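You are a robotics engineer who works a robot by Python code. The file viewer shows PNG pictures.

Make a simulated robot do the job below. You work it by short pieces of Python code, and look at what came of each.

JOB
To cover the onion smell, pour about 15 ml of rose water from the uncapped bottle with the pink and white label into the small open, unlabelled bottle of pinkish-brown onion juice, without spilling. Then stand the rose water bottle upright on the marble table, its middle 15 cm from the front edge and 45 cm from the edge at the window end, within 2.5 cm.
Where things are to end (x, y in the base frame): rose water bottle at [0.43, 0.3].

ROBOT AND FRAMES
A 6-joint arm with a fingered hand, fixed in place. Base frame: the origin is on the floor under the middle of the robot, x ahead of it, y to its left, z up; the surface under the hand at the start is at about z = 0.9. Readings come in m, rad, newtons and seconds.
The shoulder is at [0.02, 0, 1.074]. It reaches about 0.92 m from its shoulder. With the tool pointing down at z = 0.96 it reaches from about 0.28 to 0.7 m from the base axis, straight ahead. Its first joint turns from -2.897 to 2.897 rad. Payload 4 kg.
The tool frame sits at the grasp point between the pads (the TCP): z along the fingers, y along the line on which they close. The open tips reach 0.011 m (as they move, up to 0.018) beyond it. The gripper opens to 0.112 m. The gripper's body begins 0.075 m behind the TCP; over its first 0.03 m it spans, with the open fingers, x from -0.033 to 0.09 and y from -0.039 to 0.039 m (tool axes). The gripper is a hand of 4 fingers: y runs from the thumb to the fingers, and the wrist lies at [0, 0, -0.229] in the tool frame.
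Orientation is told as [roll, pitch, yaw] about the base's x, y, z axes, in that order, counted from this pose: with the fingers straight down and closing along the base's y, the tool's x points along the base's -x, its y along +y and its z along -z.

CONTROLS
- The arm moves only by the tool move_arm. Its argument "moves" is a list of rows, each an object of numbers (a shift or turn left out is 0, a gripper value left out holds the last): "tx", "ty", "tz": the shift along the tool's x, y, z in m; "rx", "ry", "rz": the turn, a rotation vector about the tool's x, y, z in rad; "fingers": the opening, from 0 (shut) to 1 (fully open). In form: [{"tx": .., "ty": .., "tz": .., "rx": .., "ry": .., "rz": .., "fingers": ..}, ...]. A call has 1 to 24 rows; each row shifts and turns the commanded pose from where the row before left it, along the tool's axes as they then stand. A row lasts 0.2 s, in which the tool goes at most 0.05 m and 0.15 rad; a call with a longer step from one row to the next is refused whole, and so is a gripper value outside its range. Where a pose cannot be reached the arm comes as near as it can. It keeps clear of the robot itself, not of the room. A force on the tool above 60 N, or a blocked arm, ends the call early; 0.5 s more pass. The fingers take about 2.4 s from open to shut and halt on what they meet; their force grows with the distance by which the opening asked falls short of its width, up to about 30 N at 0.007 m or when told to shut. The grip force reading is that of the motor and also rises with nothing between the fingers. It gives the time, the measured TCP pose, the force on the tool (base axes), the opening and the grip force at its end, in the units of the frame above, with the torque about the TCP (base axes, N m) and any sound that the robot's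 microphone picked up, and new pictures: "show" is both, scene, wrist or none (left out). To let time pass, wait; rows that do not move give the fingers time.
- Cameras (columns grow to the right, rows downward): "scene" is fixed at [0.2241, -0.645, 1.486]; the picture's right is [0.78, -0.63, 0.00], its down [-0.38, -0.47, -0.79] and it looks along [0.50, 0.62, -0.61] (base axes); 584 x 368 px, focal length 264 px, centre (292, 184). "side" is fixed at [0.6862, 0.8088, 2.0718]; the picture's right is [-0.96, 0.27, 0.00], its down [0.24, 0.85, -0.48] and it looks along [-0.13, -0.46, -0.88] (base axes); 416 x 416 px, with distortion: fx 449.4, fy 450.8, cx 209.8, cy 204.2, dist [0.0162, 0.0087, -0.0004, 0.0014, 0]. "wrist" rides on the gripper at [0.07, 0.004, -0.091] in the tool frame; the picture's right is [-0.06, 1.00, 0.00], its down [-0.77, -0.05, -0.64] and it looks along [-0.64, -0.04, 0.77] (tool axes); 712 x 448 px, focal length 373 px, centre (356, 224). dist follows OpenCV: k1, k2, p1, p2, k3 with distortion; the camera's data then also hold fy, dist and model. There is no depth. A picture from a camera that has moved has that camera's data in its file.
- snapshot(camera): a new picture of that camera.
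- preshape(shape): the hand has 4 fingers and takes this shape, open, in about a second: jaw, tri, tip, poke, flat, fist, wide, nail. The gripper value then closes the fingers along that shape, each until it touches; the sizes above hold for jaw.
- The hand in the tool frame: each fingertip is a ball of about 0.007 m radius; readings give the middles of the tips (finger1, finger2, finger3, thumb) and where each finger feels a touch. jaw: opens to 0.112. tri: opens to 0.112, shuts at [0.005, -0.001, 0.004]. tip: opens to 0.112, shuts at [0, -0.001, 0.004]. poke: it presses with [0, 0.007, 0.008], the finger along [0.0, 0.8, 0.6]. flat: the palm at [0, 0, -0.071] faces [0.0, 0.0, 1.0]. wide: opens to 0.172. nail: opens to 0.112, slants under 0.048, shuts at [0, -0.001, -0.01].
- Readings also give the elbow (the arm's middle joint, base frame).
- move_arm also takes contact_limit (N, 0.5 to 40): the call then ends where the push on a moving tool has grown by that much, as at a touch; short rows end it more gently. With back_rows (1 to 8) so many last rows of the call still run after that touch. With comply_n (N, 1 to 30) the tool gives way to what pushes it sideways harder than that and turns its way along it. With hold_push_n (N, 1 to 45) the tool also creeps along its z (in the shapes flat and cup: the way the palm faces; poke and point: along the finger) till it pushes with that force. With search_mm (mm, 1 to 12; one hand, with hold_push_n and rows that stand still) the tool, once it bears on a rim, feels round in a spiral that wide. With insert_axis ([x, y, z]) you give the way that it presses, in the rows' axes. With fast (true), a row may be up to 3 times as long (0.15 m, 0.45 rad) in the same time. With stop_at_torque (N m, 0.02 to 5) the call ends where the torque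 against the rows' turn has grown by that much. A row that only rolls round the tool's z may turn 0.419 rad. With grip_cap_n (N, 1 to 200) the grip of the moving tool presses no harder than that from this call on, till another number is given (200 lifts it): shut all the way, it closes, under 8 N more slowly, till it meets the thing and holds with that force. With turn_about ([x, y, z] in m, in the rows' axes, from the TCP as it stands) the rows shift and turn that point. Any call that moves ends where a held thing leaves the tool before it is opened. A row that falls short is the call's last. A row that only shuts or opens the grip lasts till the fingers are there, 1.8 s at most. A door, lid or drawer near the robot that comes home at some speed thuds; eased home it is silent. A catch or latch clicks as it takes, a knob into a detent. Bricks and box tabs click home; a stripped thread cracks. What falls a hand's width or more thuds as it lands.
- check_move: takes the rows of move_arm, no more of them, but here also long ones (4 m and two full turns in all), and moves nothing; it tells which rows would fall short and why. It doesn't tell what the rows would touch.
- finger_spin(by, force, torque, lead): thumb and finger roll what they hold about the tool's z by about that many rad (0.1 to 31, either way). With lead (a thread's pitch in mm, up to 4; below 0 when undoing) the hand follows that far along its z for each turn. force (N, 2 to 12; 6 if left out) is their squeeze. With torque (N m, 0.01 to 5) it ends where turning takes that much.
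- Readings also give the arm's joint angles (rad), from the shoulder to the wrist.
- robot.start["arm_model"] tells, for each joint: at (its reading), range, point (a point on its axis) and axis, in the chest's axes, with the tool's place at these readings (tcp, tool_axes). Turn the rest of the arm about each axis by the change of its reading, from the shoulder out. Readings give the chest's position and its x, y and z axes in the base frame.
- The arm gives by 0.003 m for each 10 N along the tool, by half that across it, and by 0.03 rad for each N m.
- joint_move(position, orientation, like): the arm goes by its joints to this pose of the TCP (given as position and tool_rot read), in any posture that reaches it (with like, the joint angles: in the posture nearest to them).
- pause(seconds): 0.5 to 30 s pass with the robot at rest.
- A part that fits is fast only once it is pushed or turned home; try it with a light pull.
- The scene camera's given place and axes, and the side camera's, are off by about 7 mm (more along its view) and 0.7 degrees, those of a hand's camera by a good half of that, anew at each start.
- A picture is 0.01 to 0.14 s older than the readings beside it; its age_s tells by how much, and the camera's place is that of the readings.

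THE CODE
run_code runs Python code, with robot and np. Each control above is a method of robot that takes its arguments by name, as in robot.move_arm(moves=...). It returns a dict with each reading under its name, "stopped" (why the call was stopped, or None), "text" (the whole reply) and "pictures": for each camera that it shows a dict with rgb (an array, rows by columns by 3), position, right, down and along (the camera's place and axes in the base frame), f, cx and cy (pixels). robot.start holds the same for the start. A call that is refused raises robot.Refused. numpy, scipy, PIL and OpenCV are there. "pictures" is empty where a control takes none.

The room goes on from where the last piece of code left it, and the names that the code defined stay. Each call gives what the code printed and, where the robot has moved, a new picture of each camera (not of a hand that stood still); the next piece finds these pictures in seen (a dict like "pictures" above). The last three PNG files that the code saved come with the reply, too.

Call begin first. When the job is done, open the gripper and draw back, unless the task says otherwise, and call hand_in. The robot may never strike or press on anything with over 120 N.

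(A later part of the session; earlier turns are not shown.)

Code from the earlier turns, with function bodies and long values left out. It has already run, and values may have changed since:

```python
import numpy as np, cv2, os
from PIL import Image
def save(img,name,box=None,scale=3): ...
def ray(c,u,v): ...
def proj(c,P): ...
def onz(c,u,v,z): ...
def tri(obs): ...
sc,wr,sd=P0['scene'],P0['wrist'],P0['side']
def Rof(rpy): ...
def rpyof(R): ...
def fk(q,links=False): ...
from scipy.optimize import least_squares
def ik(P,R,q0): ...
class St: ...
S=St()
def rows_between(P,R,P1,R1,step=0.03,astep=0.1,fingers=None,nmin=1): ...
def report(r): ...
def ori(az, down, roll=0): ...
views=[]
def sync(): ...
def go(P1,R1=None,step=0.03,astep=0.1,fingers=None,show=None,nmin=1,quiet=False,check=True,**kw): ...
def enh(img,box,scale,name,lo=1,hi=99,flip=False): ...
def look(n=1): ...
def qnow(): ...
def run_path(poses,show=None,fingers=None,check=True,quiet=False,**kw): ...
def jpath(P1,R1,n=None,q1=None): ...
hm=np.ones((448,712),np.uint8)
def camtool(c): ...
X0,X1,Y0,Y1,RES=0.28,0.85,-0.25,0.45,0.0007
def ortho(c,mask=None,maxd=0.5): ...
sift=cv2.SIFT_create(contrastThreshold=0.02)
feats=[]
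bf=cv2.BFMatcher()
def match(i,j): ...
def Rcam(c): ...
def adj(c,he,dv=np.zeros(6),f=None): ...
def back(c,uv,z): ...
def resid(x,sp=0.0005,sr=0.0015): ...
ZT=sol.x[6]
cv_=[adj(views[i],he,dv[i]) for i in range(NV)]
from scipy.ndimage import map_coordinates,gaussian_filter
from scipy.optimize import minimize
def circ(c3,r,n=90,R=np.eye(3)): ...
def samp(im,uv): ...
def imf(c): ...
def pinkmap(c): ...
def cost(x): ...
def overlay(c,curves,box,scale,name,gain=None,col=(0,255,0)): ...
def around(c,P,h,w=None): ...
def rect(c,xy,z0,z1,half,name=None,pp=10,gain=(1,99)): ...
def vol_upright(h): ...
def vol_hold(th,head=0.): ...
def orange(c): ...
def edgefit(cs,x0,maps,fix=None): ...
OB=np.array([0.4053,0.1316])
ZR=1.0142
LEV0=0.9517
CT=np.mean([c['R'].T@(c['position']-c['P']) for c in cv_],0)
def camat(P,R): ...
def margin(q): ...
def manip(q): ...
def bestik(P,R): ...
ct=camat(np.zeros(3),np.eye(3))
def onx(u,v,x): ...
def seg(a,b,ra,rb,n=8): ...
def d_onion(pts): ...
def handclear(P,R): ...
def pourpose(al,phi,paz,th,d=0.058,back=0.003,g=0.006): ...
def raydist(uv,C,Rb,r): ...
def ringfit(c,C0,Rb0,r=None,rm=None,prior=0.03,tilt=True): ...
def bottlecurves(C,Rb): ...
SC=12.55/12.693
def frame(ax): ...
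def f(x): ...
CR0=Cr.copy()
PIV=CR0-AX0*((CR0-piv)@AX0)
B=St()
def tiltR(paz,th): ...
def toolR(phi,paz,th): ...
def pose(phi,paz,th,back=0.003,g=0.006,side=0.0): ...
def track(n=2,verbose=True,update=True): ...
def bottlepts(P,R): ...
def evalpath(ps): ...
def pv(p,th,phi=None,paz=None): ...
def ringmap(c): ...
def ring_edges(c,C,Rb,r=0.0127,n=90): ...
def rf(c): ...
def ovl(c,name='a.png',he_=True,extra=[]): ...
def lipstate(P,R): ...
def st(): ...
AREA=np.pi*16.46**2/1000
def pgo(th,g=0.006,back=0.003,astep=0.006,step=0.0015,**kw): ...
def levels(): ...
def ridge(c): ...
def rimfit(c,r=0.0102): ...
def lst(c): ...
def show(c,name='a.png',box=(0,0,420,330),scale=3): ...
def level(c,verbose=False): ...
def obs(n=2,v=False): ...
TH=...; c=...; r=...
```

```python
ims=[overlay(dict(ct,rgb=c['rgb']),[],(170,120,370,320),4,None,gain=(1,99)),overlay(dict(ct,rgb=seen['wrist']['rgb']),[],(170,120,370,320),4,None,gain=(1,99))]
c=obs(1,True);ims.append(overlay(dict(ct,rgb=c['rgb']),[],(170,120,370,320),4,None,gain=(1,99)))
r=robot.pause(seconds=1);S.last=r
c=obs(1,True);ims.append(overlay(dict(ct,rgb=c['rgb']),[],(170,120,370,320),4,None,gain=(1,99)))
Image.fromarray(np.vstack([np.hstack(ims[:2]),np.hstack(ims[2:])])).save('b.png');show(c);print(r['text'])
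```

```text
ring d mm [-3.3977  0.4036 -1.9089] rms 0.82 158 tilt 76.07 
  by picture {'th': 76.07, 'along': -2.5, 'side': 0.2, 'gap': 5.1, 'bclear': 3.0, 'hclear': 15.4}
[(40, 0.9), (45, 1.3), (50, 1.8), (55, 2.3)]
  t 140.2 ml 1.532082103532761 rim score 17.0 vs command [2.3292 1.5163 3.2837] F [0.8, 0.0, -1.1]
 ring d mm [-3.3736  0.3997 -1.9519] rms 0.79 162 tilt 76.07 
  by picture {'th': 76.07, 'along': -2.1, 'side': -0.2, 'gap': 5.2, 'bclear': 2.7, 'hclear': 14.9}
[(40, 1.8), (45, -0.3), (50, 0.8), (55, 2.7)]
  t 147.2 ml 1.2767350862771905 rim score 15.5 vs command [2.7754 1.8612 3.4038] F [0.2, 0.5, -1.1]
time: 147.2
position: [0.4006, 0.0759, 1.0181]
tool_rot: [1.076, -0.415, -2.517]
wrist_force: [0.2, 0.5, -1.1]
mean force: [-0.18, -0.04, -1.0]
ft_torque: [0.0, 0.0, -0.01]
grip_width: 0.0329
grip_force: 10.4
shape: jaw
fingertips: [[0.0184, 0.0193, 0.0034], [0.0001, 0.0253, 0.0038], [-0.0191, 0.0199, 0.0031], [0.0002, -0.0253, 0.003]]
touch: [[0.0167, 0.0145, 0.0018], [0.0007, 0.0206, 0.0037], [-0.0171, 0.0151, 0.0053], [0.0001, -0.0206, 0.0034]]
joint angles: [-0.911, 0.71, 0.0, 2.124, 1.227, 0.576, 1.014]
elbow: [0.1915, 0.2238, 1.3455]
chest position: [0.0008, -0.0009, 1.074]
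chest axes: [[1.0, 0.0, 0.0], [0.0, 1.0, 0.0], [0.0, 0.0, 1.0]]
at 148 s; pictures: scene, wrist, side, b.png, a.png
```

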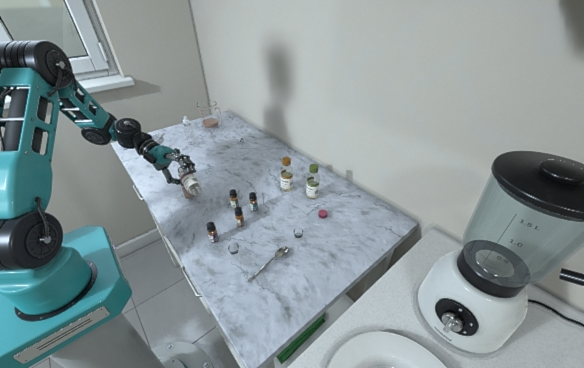

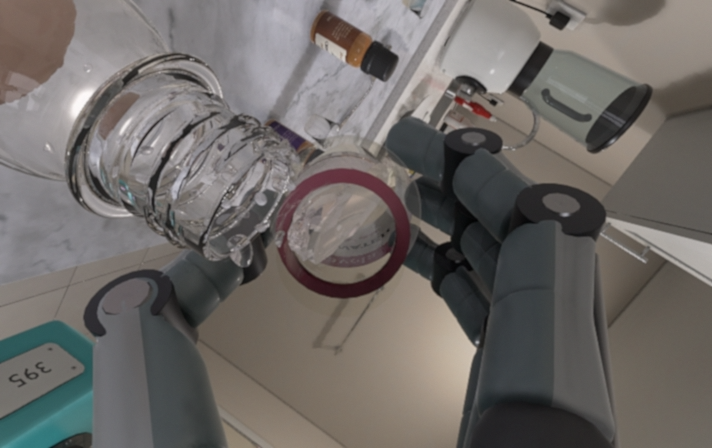

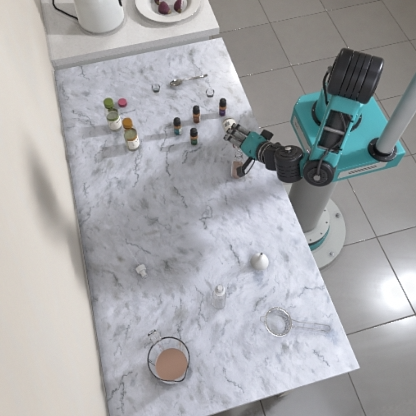

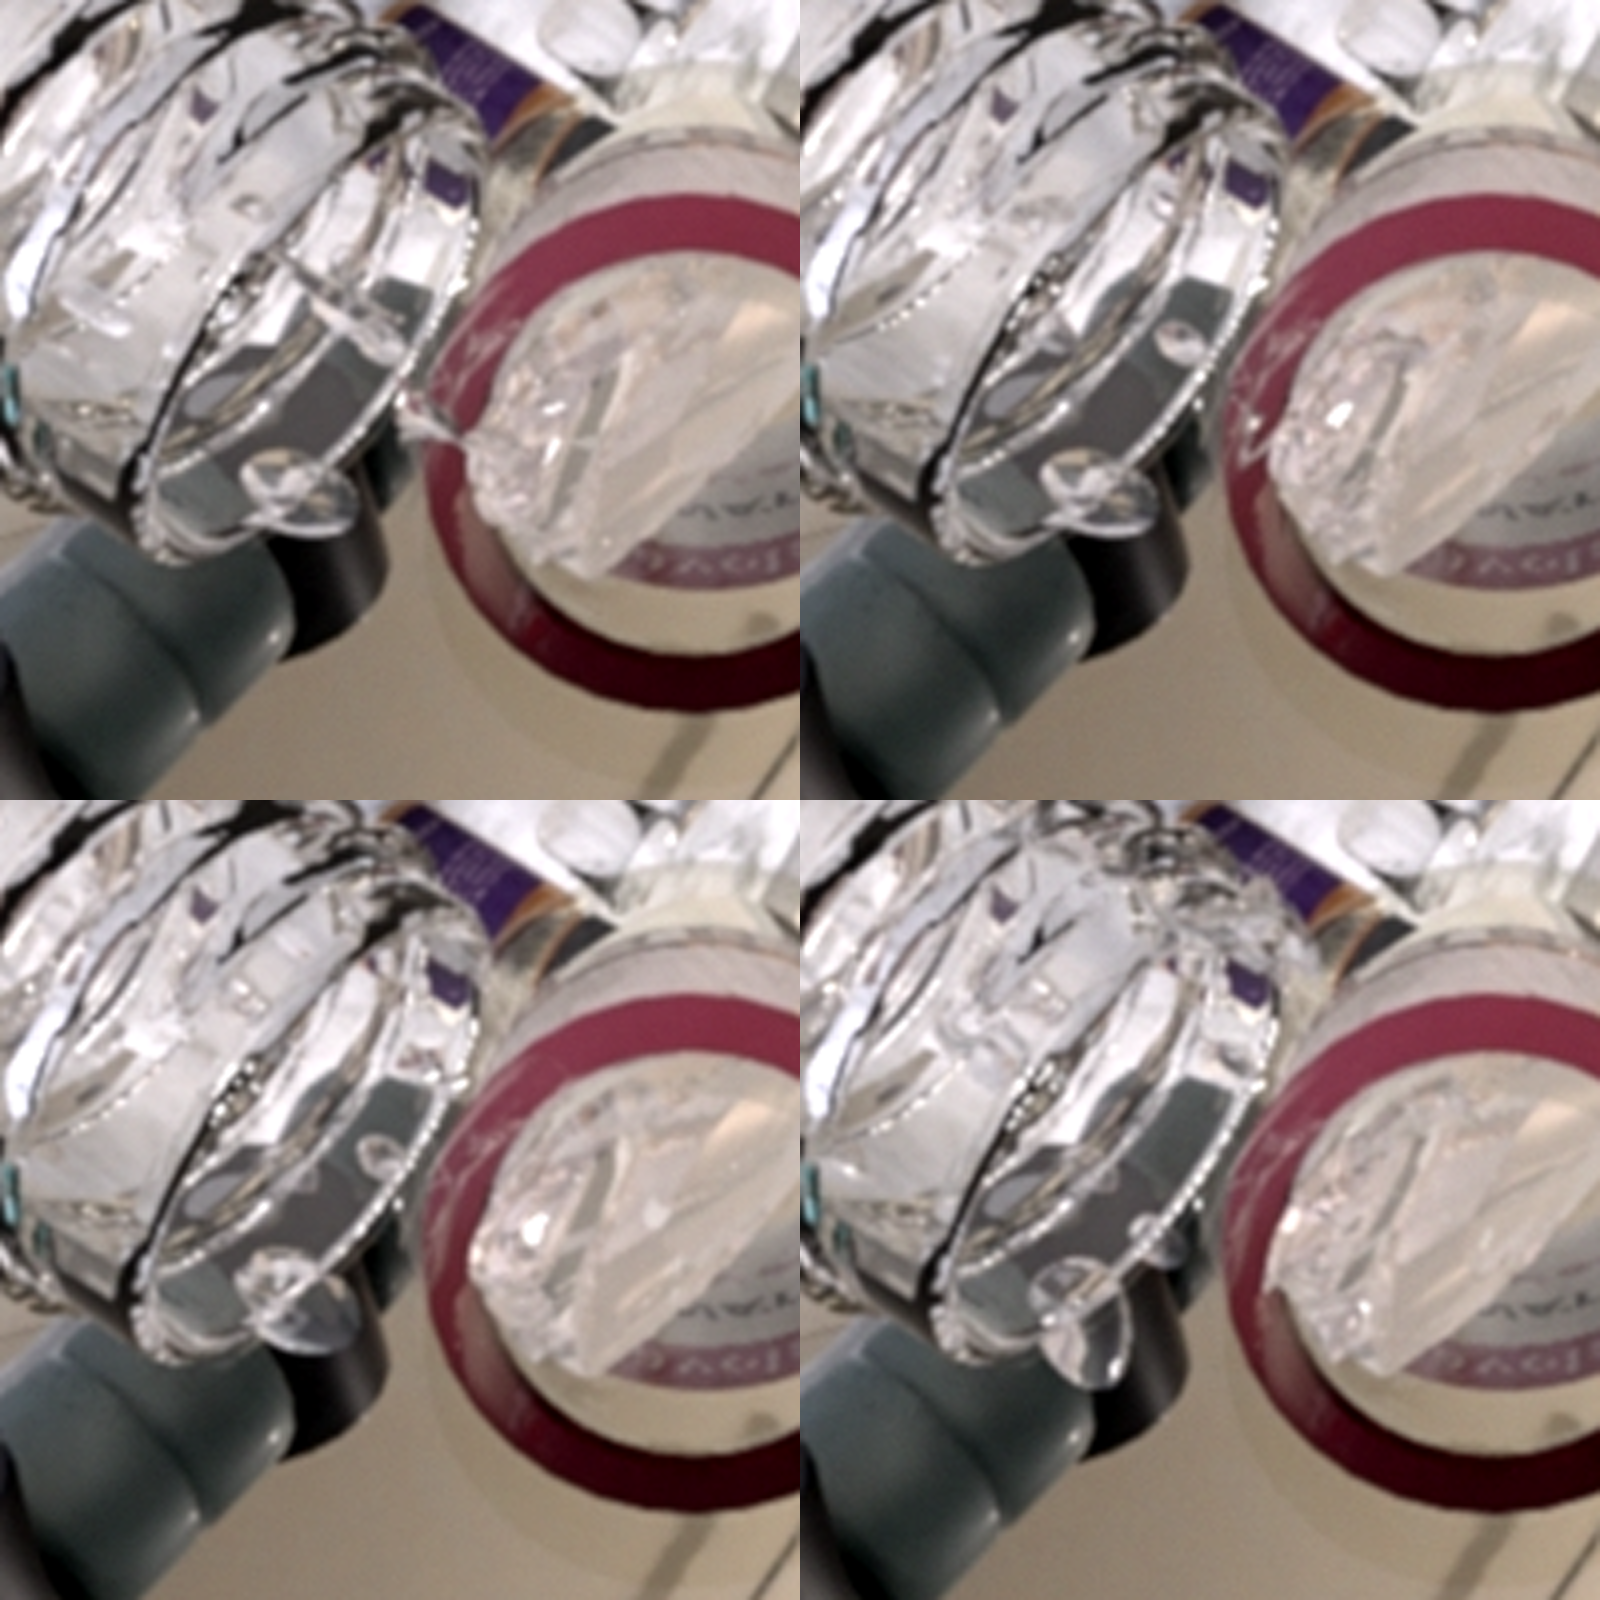

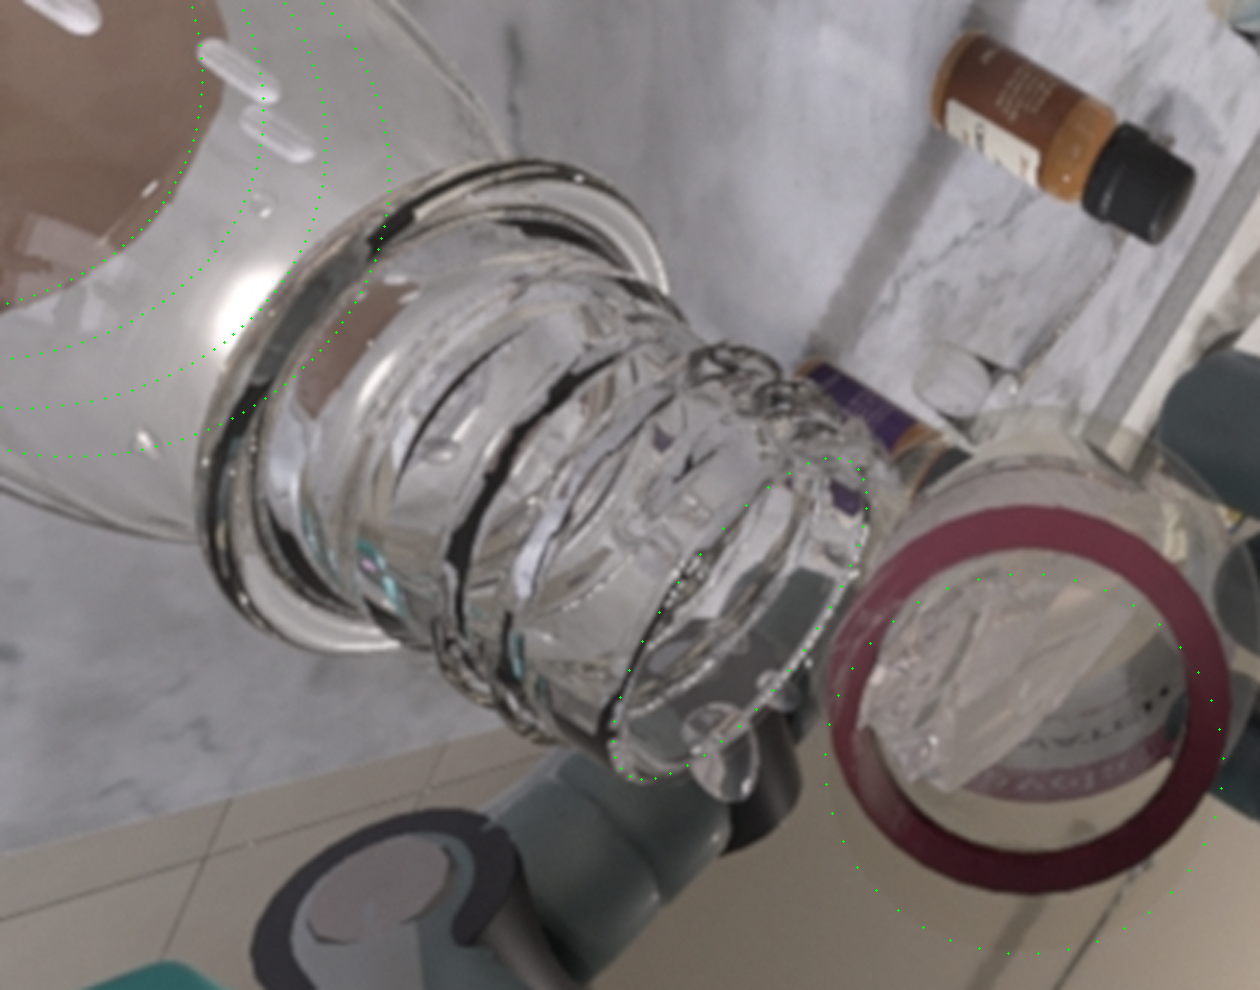

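```python
cseen=dict(seen['wrist'])
def track(n=2,verbose=True,update=False):
    c=look(n)
    C,Rb,x,rms,uv=ringfit(c,CT+(B.C-CT)/SC,frame(B.ax),prior=0.01)
    Cn=CT+(C-CT)*SC;ax=(Cn-PIV)/np.linalg.norm(Cn-PIV);ok=rms<2 and len(uv)>60
    if verbose: print(' ring d mm',(Cn-CR0)*1000,'rms',round(rms,2),len(uv),'tilt',round(np.degrees(np.arccos((c['R']@ax)[2])),2),'' if ok else 'LOST')
    if ok and (update or np.linalg.norm(Cn-B.C)>0.0005): B.C,B.ax=Cn,ax
    c['BC'],c['Bax']=B.C.copy(),B.ax.copy()
    return c
pgo(71,g=0.007,back=0.0025,astep=0.03,step=0.003);r=robot.pause(seconds=2);S.last=r
c=obs(3,True);show(c)
save(cseen['rgb'],'b.png',(0,0,420,330),3)
```

```text
ring d mm [-3.2949  0.4321 -2.1999] rms 0.86 152 tilt 70.9 
  by picture {'th': 70.96, 'along': -2.0, 'side': -0.0, 'gap': 6.2, 'bclear': 2.0, 'hclear': 13.9}
[(-60, 2.0), (-55, 1.7), (-50, 1.6), (-45, 1.4), (-40, 1.1), (40, 1.7), (45, 2.2), (50, 2.6), (55, 3.0), (60, 3.3), (65, 3.5)]
  t 155.8 ml 1.9576604656253782 rim score 15.1 vs command [2.1816 1.7245 3.0186] F [0.3, -0.3, -2.2]
at 156 s; pictures: scene, wrist, side, a.png, b.png
```

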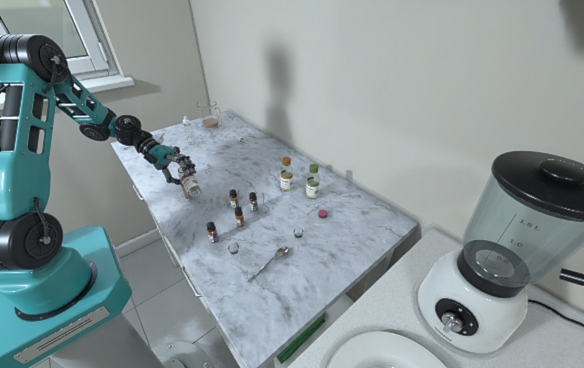

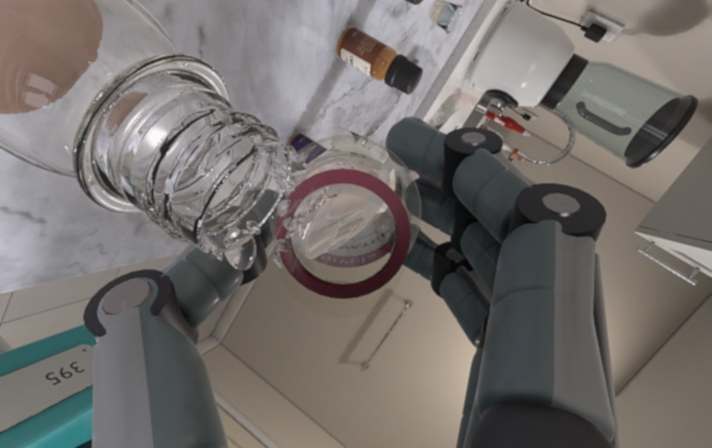

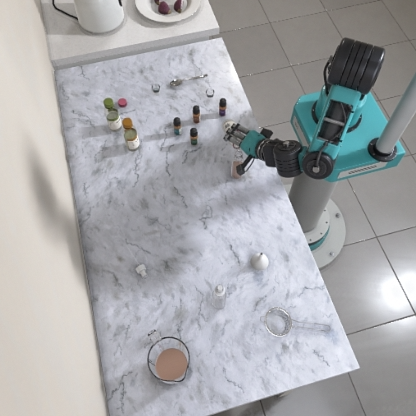

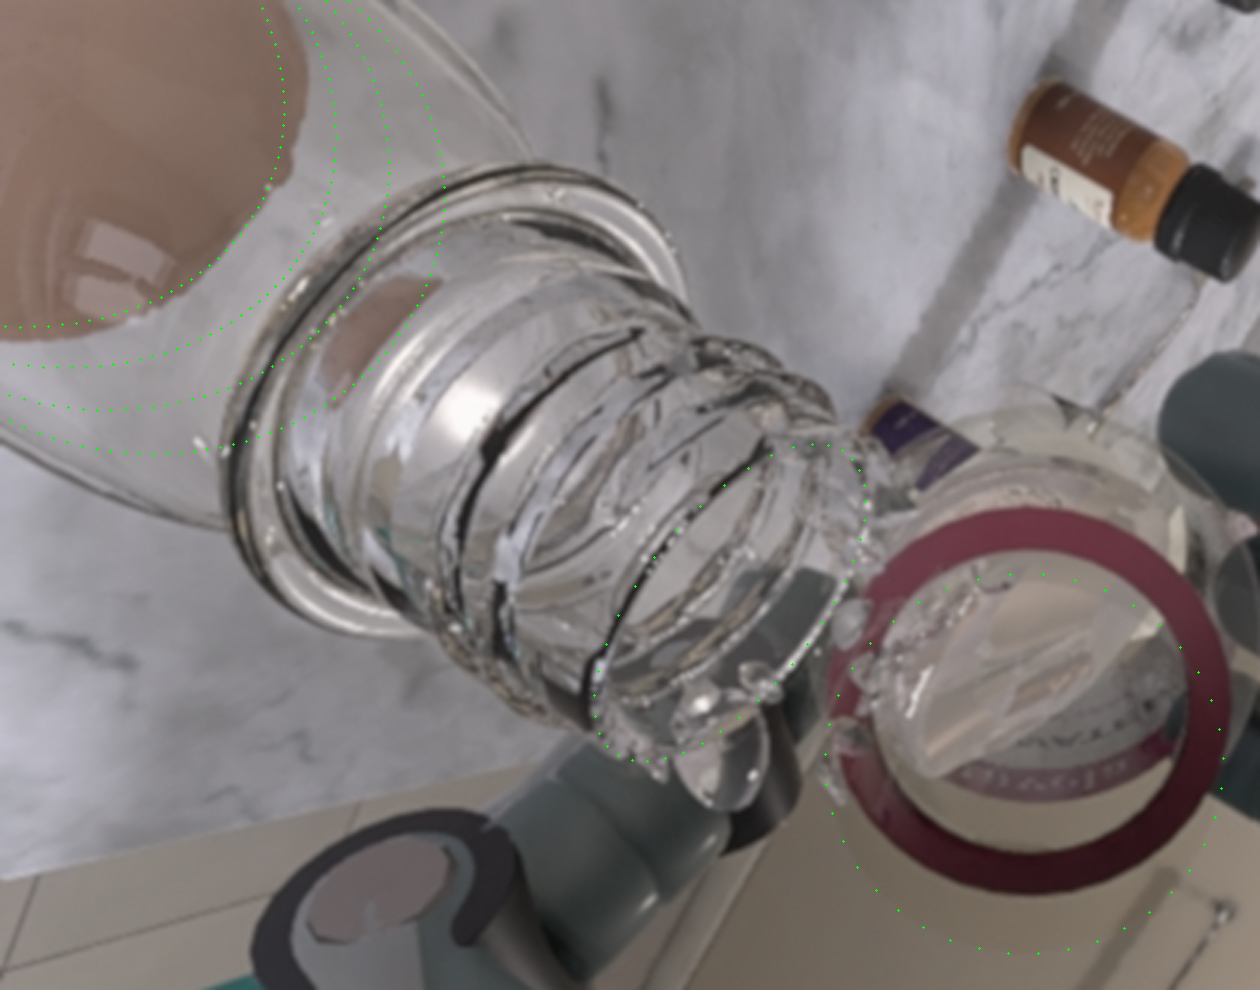

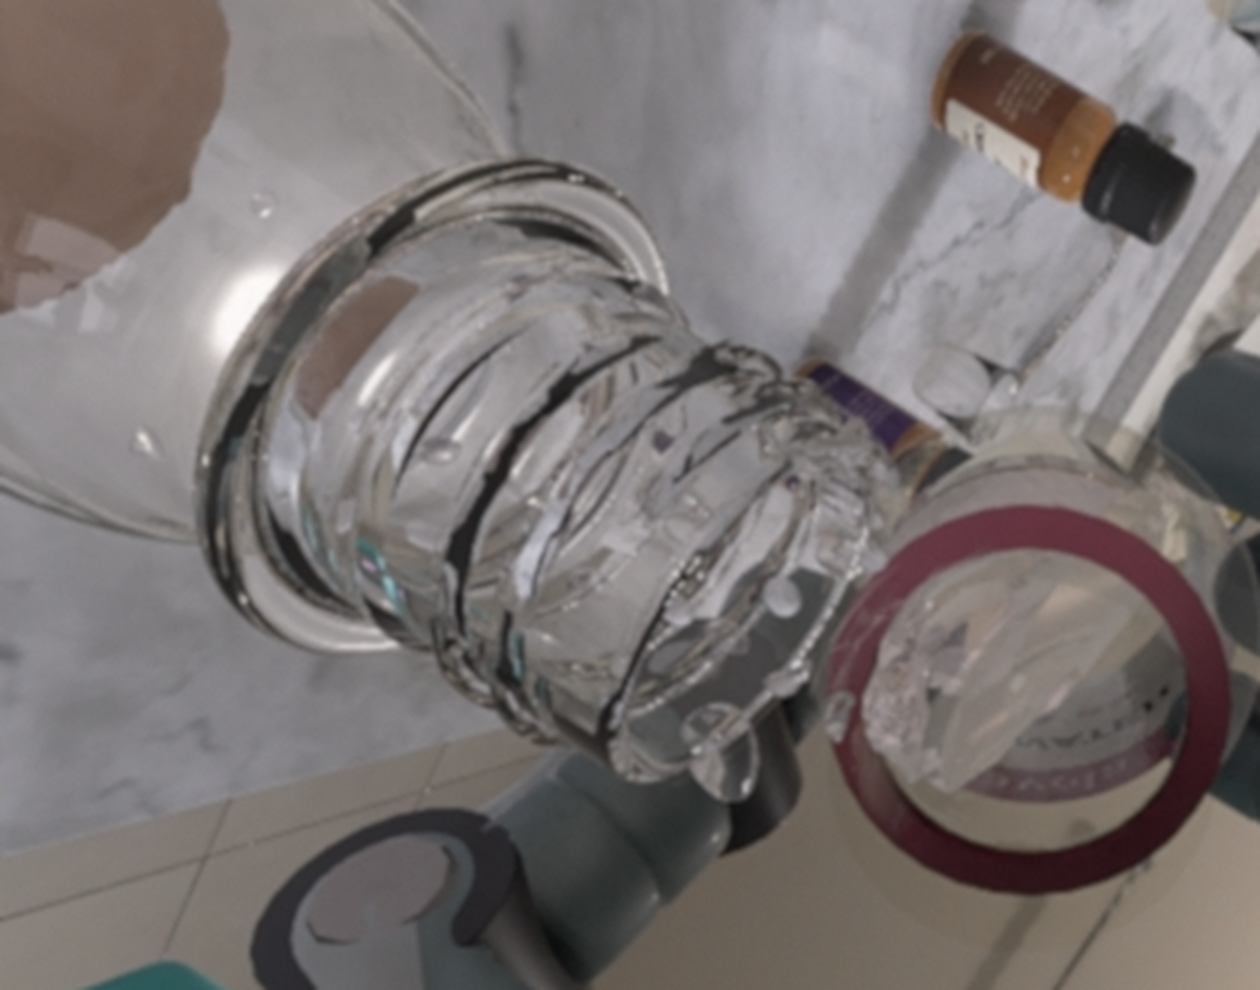

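```python
pgo(66,g=0.012,back=0.0025,astep=0.02,step=0.003)
pgo(58,g=0.04,astep=0.02,step=0.005)
pgo(55,g=0.105,astep=0.02,step=0.008)
P1=S.P+[0.0,0.105,0];R1=S.R
cc=camat(P1,R1);print(proj(cc,[[*OB,0.9],[*OB,LEV0],[*OB,ZR]]))
evalpath([(S.P+(P1-S.P)*t,R1) for t in (0,0.33,0.66,1)])
```

```text
[[184.2376  53.3593]
 [227.7281  82.4465]
 [294.2489 126.9368]]
[0.4   0.08  1.096] tilt 55.0 q [-0.83  0.33  2.09  1.06  0.66  0.91] e 0.0 m 0.41 man 0.39 hand-onion 62 bottle-onion 70.2 low 1.037
[0.4   0.114 1.096] tilt 55.0 q [-0.89  0.39  2.01  1.1   0.72  0.9 ] e 0.0 m 0.36 man 0.37 hand-onion 53 bottle-onion 49.8 low 1.037
[0.4   0.149 1.096] tilt 55.0 q [-0.95  0.45  1.91  1.16  0.77  0.88] e 0.0 m 0.3 man 0.33 hand-onion 57 bottle-onion 30.2 low 1.037
[0.4   0.185 1.096] tilt 55.0 q [-1.    0.51  1.79  1.24  0.82  0.83] e 0.0 m 0.23 man 0.29 hand-onion 75 bottle-onion 22.9 low 1.037
at 162 s; pictures: scene, wrist, side
```

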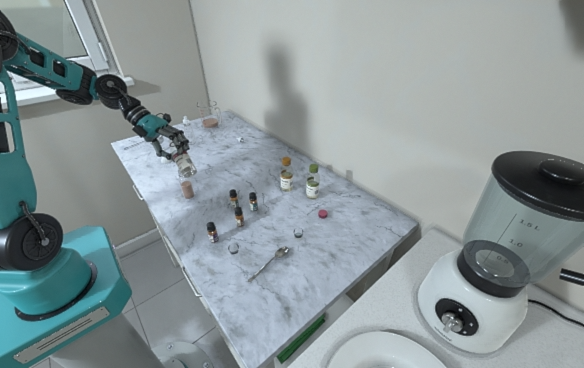

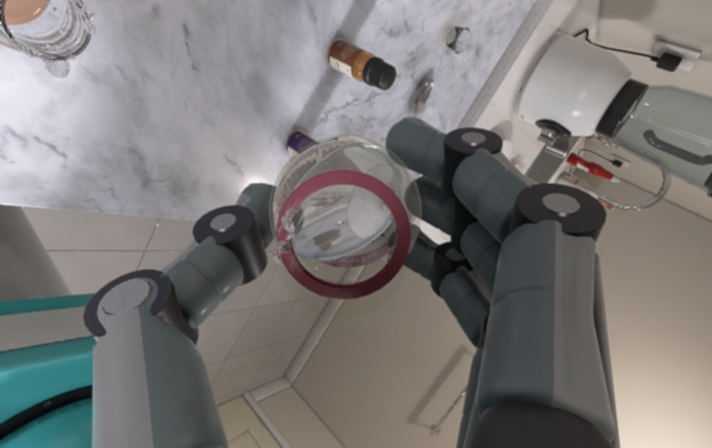

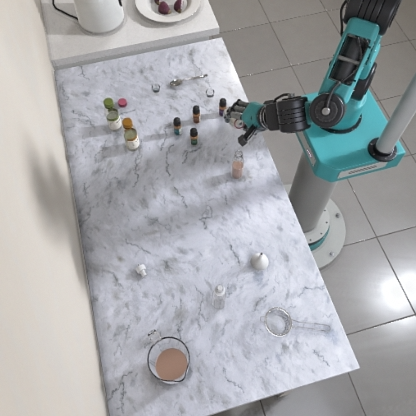

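```python
go(P1+[-0.005,0.015,0],R1,step=0.008);c=track(4);cinsp=c
u,v=proj(camat(c['P'],c['R']),[*OB,0.93])[0];print(u,v)
overlay(dict(ct,rgbf=c['rgbf'],rgb=c['rgb']),[],(80,0,400,240),5,'a.png',gain=(3,99.5));
```

```text
t 165.6 pos [0.3957 0.2006 1.0982] err mm [1.1949 0.9269 1.8872] rot err [-0.0011 -0.0008 -0.0006] F [0.7, 0.4, -0.7] w 0.0329 gf 9.7 stop None q [-1.028, 0.541, 0.0, 1.733, 1.281, 0.848, 0.799]
 ring d mm [-3.5048  0.5087 -2.3704] rms 0.99 162 tilt 54.69 
229.23413346235543 73.26225077036244
at 166 s; pictures: scene, wrist, side, a.png
```

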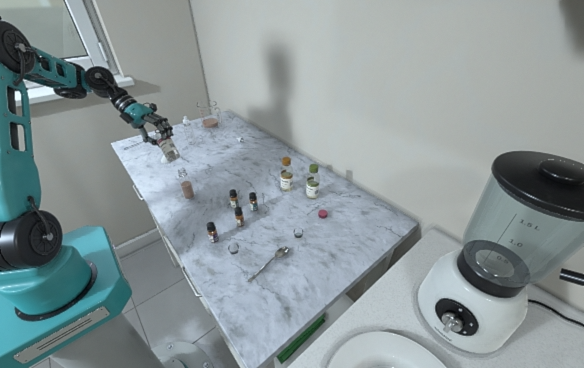

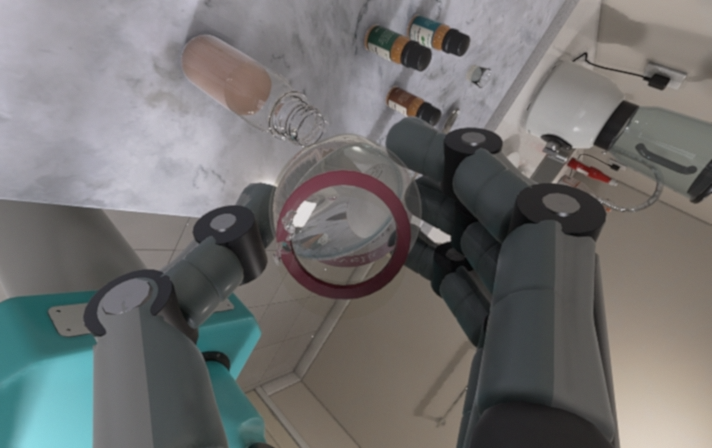

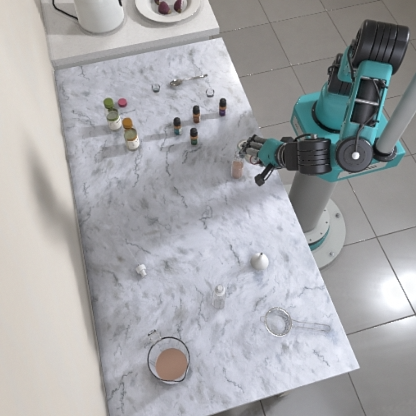

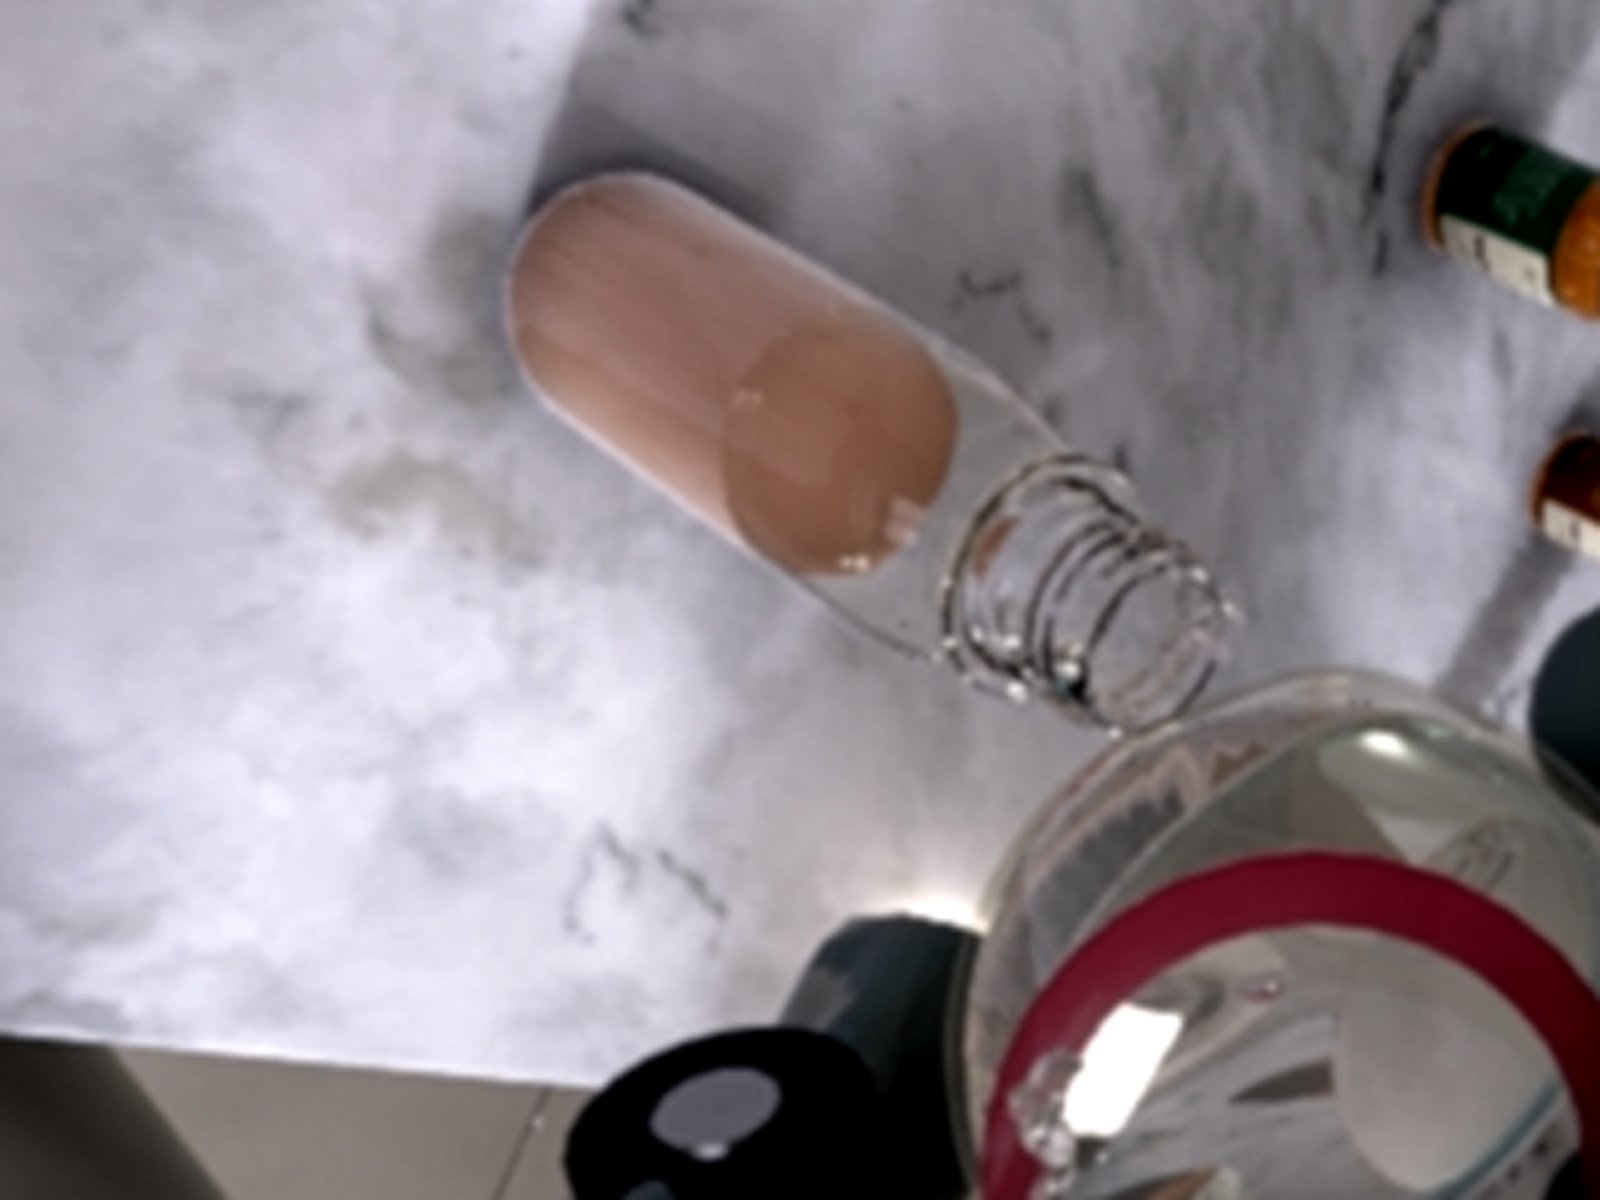

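```python
scn=np.mean([robot.snapshot(camera='scene')['pictures']['scene']['rgb'].astype(float) for i in range(4)],0)
box=(160,160,220,215)
Image.fromarray(np.hstack([overlay(dict(sc,rgb=sc['rgb']),[],box,12,None,gain=(2,99)),overlay(dict(sc,rgb=scn),[],box,12,None,gain=(2,99))])).save('a.png')
def locate(c,ref=(1,4,8,9,10,11),mask=None):
    # refine a wrist view's pose on the marble pattern
    cc=dict(camat(c['P'],c['R']),rgb=c['rgb'],rgbf=c['rgbf'])
    o,m=ortho(cc,mask=mask,maxd=0.5);k,d=sift.detectAndCompute(o,m);k=np.array([x.pt for x in k]);W=[];U=[]
    w=lambda A:np.c_[X0+A[:,0]*RES,Y0+A[:,1]*RES,np.full(len(A),0.9)]
    for j in ref:
        kj,dj,_,_=feats[j];mm=[a for a,b in bf.knnMatch(d,dj,k=2) if a.distance<0.8*b.distance]
        A=k[[m.queryIdx for m in mm]];Bq=kj[[m.trainIdx for m in mm]]
        if len(A)<5: continue
        Wj=back(cv_[j],proj(views[j],w(Bq)),ZT);ok=np.linalg.norm(Wj-w(A),axis=1)<0.006
        W.append(Wj[ok]);U.append(proj(cc,w(A[ok])))
    W=np.vstack(W);U=np.vstack(U)
    def f(x): return np.r_[(proj(adj(cc,np.zeros(6),x),W)-U).ravel()/0.5,x[:3]/0.001,x[3:]/0.003]
    so=least_squares(f,np.zeros(6),loss='cauchy',x_scale=0.001)
    print('locate',len(W),so.x*1000,np.median(np.abs(so.fun))*0.5)
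    return adj(cc,np.zeros(6),so.x)
hm2=hm.copy();cv2.circle(hm2,(345,220),95,0,-1);cv2.fillPoly(hm2,[np.array([(180,200),(280,175),(280,290),(180,340)]),np.array([(380,110),(540,110),(540,360),(380,280)])],0)
ci=locate(cinsp,mask=hm2)
ims=[overlay(ci,[circ([*OB,LEV0+v/AREA/1000],0.01646,50)],(200,40,300,140),6,None,gain=(2,99)) for v in (0,2,3)]
Image.fromarray(np.hstack(ims)).save('b.png')
```

```text
locate 696 [ 1.7113 -0.3712 -0.0443 -2.1384 -1.1307 -1.078 ] 0.1791443216987135
at 166 s; pictures: a.png, b.png
```

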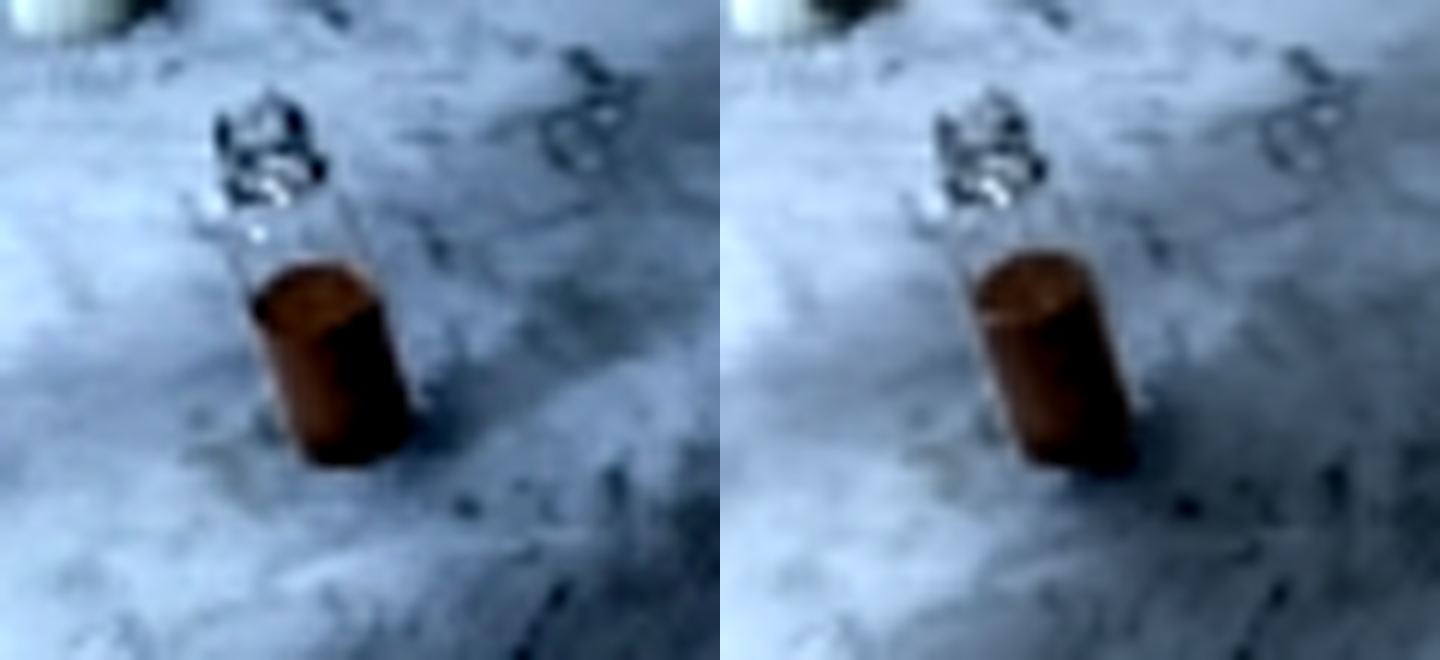

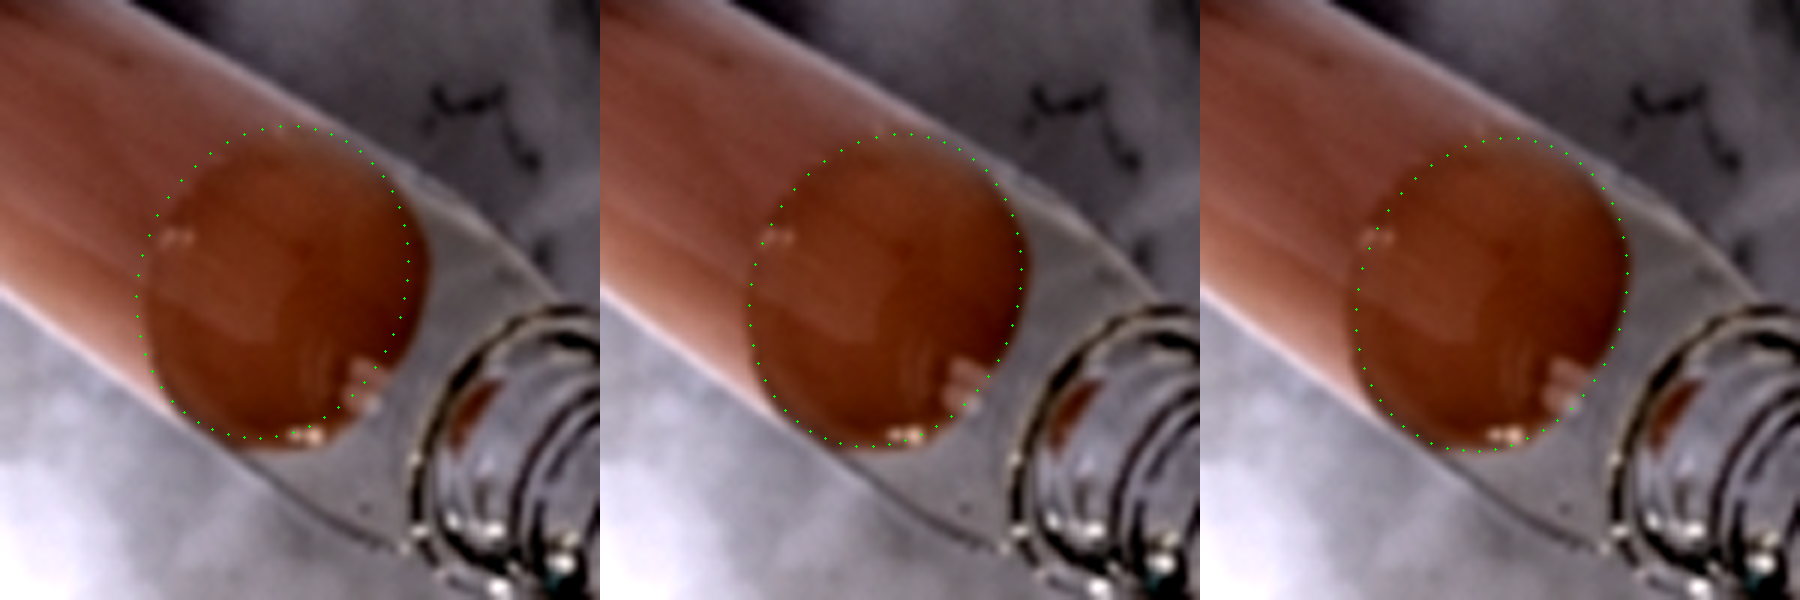

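```python
spot=np.array([OB[0],OB[1]-0.024,0.9])
for th in (0,15,30):
  for p in ([0.42,0.03,1.10],[0.44,0.05,1.10],[0.46,0.05,1.10],[0.46,0.1,1.11],[0.49,0.1,1.10],[0.39,0.03,1.10]):
    P,R=pv(p,th);cc=camat(P,R);q,e=ik(P,R,qnow())
    print(th,p,'cam',cc['position'].round(3),'spot',proj(cc,spot)[0].round(),'top',proj(cc,[*OB,ZR])[0].round(),round(e,4),round(margin(q),2))
```

```text
0 [0.42, 0.03, 1.1] cam [0.438 0.038 1.214] spot [255. 133.] top [156. 107.] 0.0 0.36
0 [0.44, 0.05, 1.1] cam [0.458 0.058 1.214] spot [266. 167.] top [178. 161.] 0.0 0.41
0 [0.46, 0.05, 1.1] cam [0.478 0.058 1.214] spot [256. 188.] top [163. 194.] 0.0 0.47
0 [0.46, 0.1, 1.11] cam [0.478 0.108 1.224] spot [311. 213.] top [254. 232.] 0.0 0.5
0 [0.49, 0.1, 1.1] cam [0.508 0.108 1.214] spot [294. 245.] top [227. 282.] 0.0 0.58
0 [0.39, 0.03, 1.1] cam [0.408 0.038 1.214] spot [271.  99.] top [179.  51.] 0.0 0.27
15 [0.42, 0.03, 1.1] cam [0.439 0.067 1.208] spot [186.  96.] top [81. 77.] 0.0 0.38
15 [0.44, 0.05, 1.1] cam [0.459 0.087 1.208] spot [202. 134.] top [116. 141.] 0.0 0.45
15 [0.46, 0.05, 1.1] cam [0.479 0.087 1.208] spot [192. 158.] top [101. 180.] 0.0 0.51
15 [0.46, 0.1, 1.11] cam [0.479 0.137 1.218] spot [254. 182.] top [209. 215.] 0.0 0.57
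15 [0.49, 0.1, 1.1] cam [0.509 0.137 1.208] spot [238. 217.] top [185. 270.] 0.0 0.64
15 [0.39, 0.03, 1.1] cam [0.409 0.067 1.208] spot [202.  57.] top [106.   8.] 0.0 0.3
30 [0.42, 0.03, 1.1] cam [0.441 0.094 1.194] spot [98. 53.] top [-17.  43.] 0.0 0.41
30 [0.44, 0.05, 1.1] cam [0.461 0.114 1.194] spot [124.  99.] top [ 40. 124.] 0.0 0.49
30 [0.46, 0.05, 1.1] cam [0.481 0.114 1.194] spot [113. 126.] top [ 24. 170.] 0.0 0.55
30 [0.46, 0.1, 1.11] cam [0.481 0.164 1.204] spot [188. 152.] top [160. 201.] 0.0 0.63
30 [0.49, 0.1, 1.1] cam [0.511 0.164 1.194] spot [174. 191.] top [138. 262.] 0.0 0.71
30 [0.39, 0.03, 1.1] cam [0.411 0.094 1.194] spot [115.   5.] top [  8. -46.] 0.0 0.32
at 166 s; pictures: none, as the robot has not moved
```

```python
ps=[pv([0.44,0.12,1.115],45),pv([0.455,0.06,1.11],35),pv([0.46,0.045,1.08],28)]
evalpath(ps)
for P,R in ps: go(P,R,step=0.008,astep=0.025,quiet=True)
c=track(4);cinsp2=c
overlay(dict(ct,rgbf=c['rgbf'],rgb=c['rgb']),[],(0,30,240,230),6,'a.png',gain=(2,99.5));
```

```text
[0.439 0.122 1.118] tilt 45.0 q [-0.77  0.34  1.87  0.98  0.74  0.85] e 0.0 m 0.49 man 0.35 hand-onion 76 bottle-onion 56.7 low 1.051
[0.454 0.061 1.113] tilt 35.0 q [-0.51  0.21  1.98  0.65  0.64  0.9 ] e 0.0 m 0.58 man 0.41 hand-onion 89 bottle-onion 93.6 low 1.041
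[0.459 0.046 1.083] tilt 28.0 q [-0.37  0.2   2.07  0.43  0.53  0.98] e 0.0 m 0.5 man 0.44 hand-onion 77 bottle-onion 89.6 low 1.009
 ring d mm [-3.7169  0.5349 -2.2439] rms 1.13 164 tilt 27.2
at 172 s; pictures: scene, wrist, side, a.png
```

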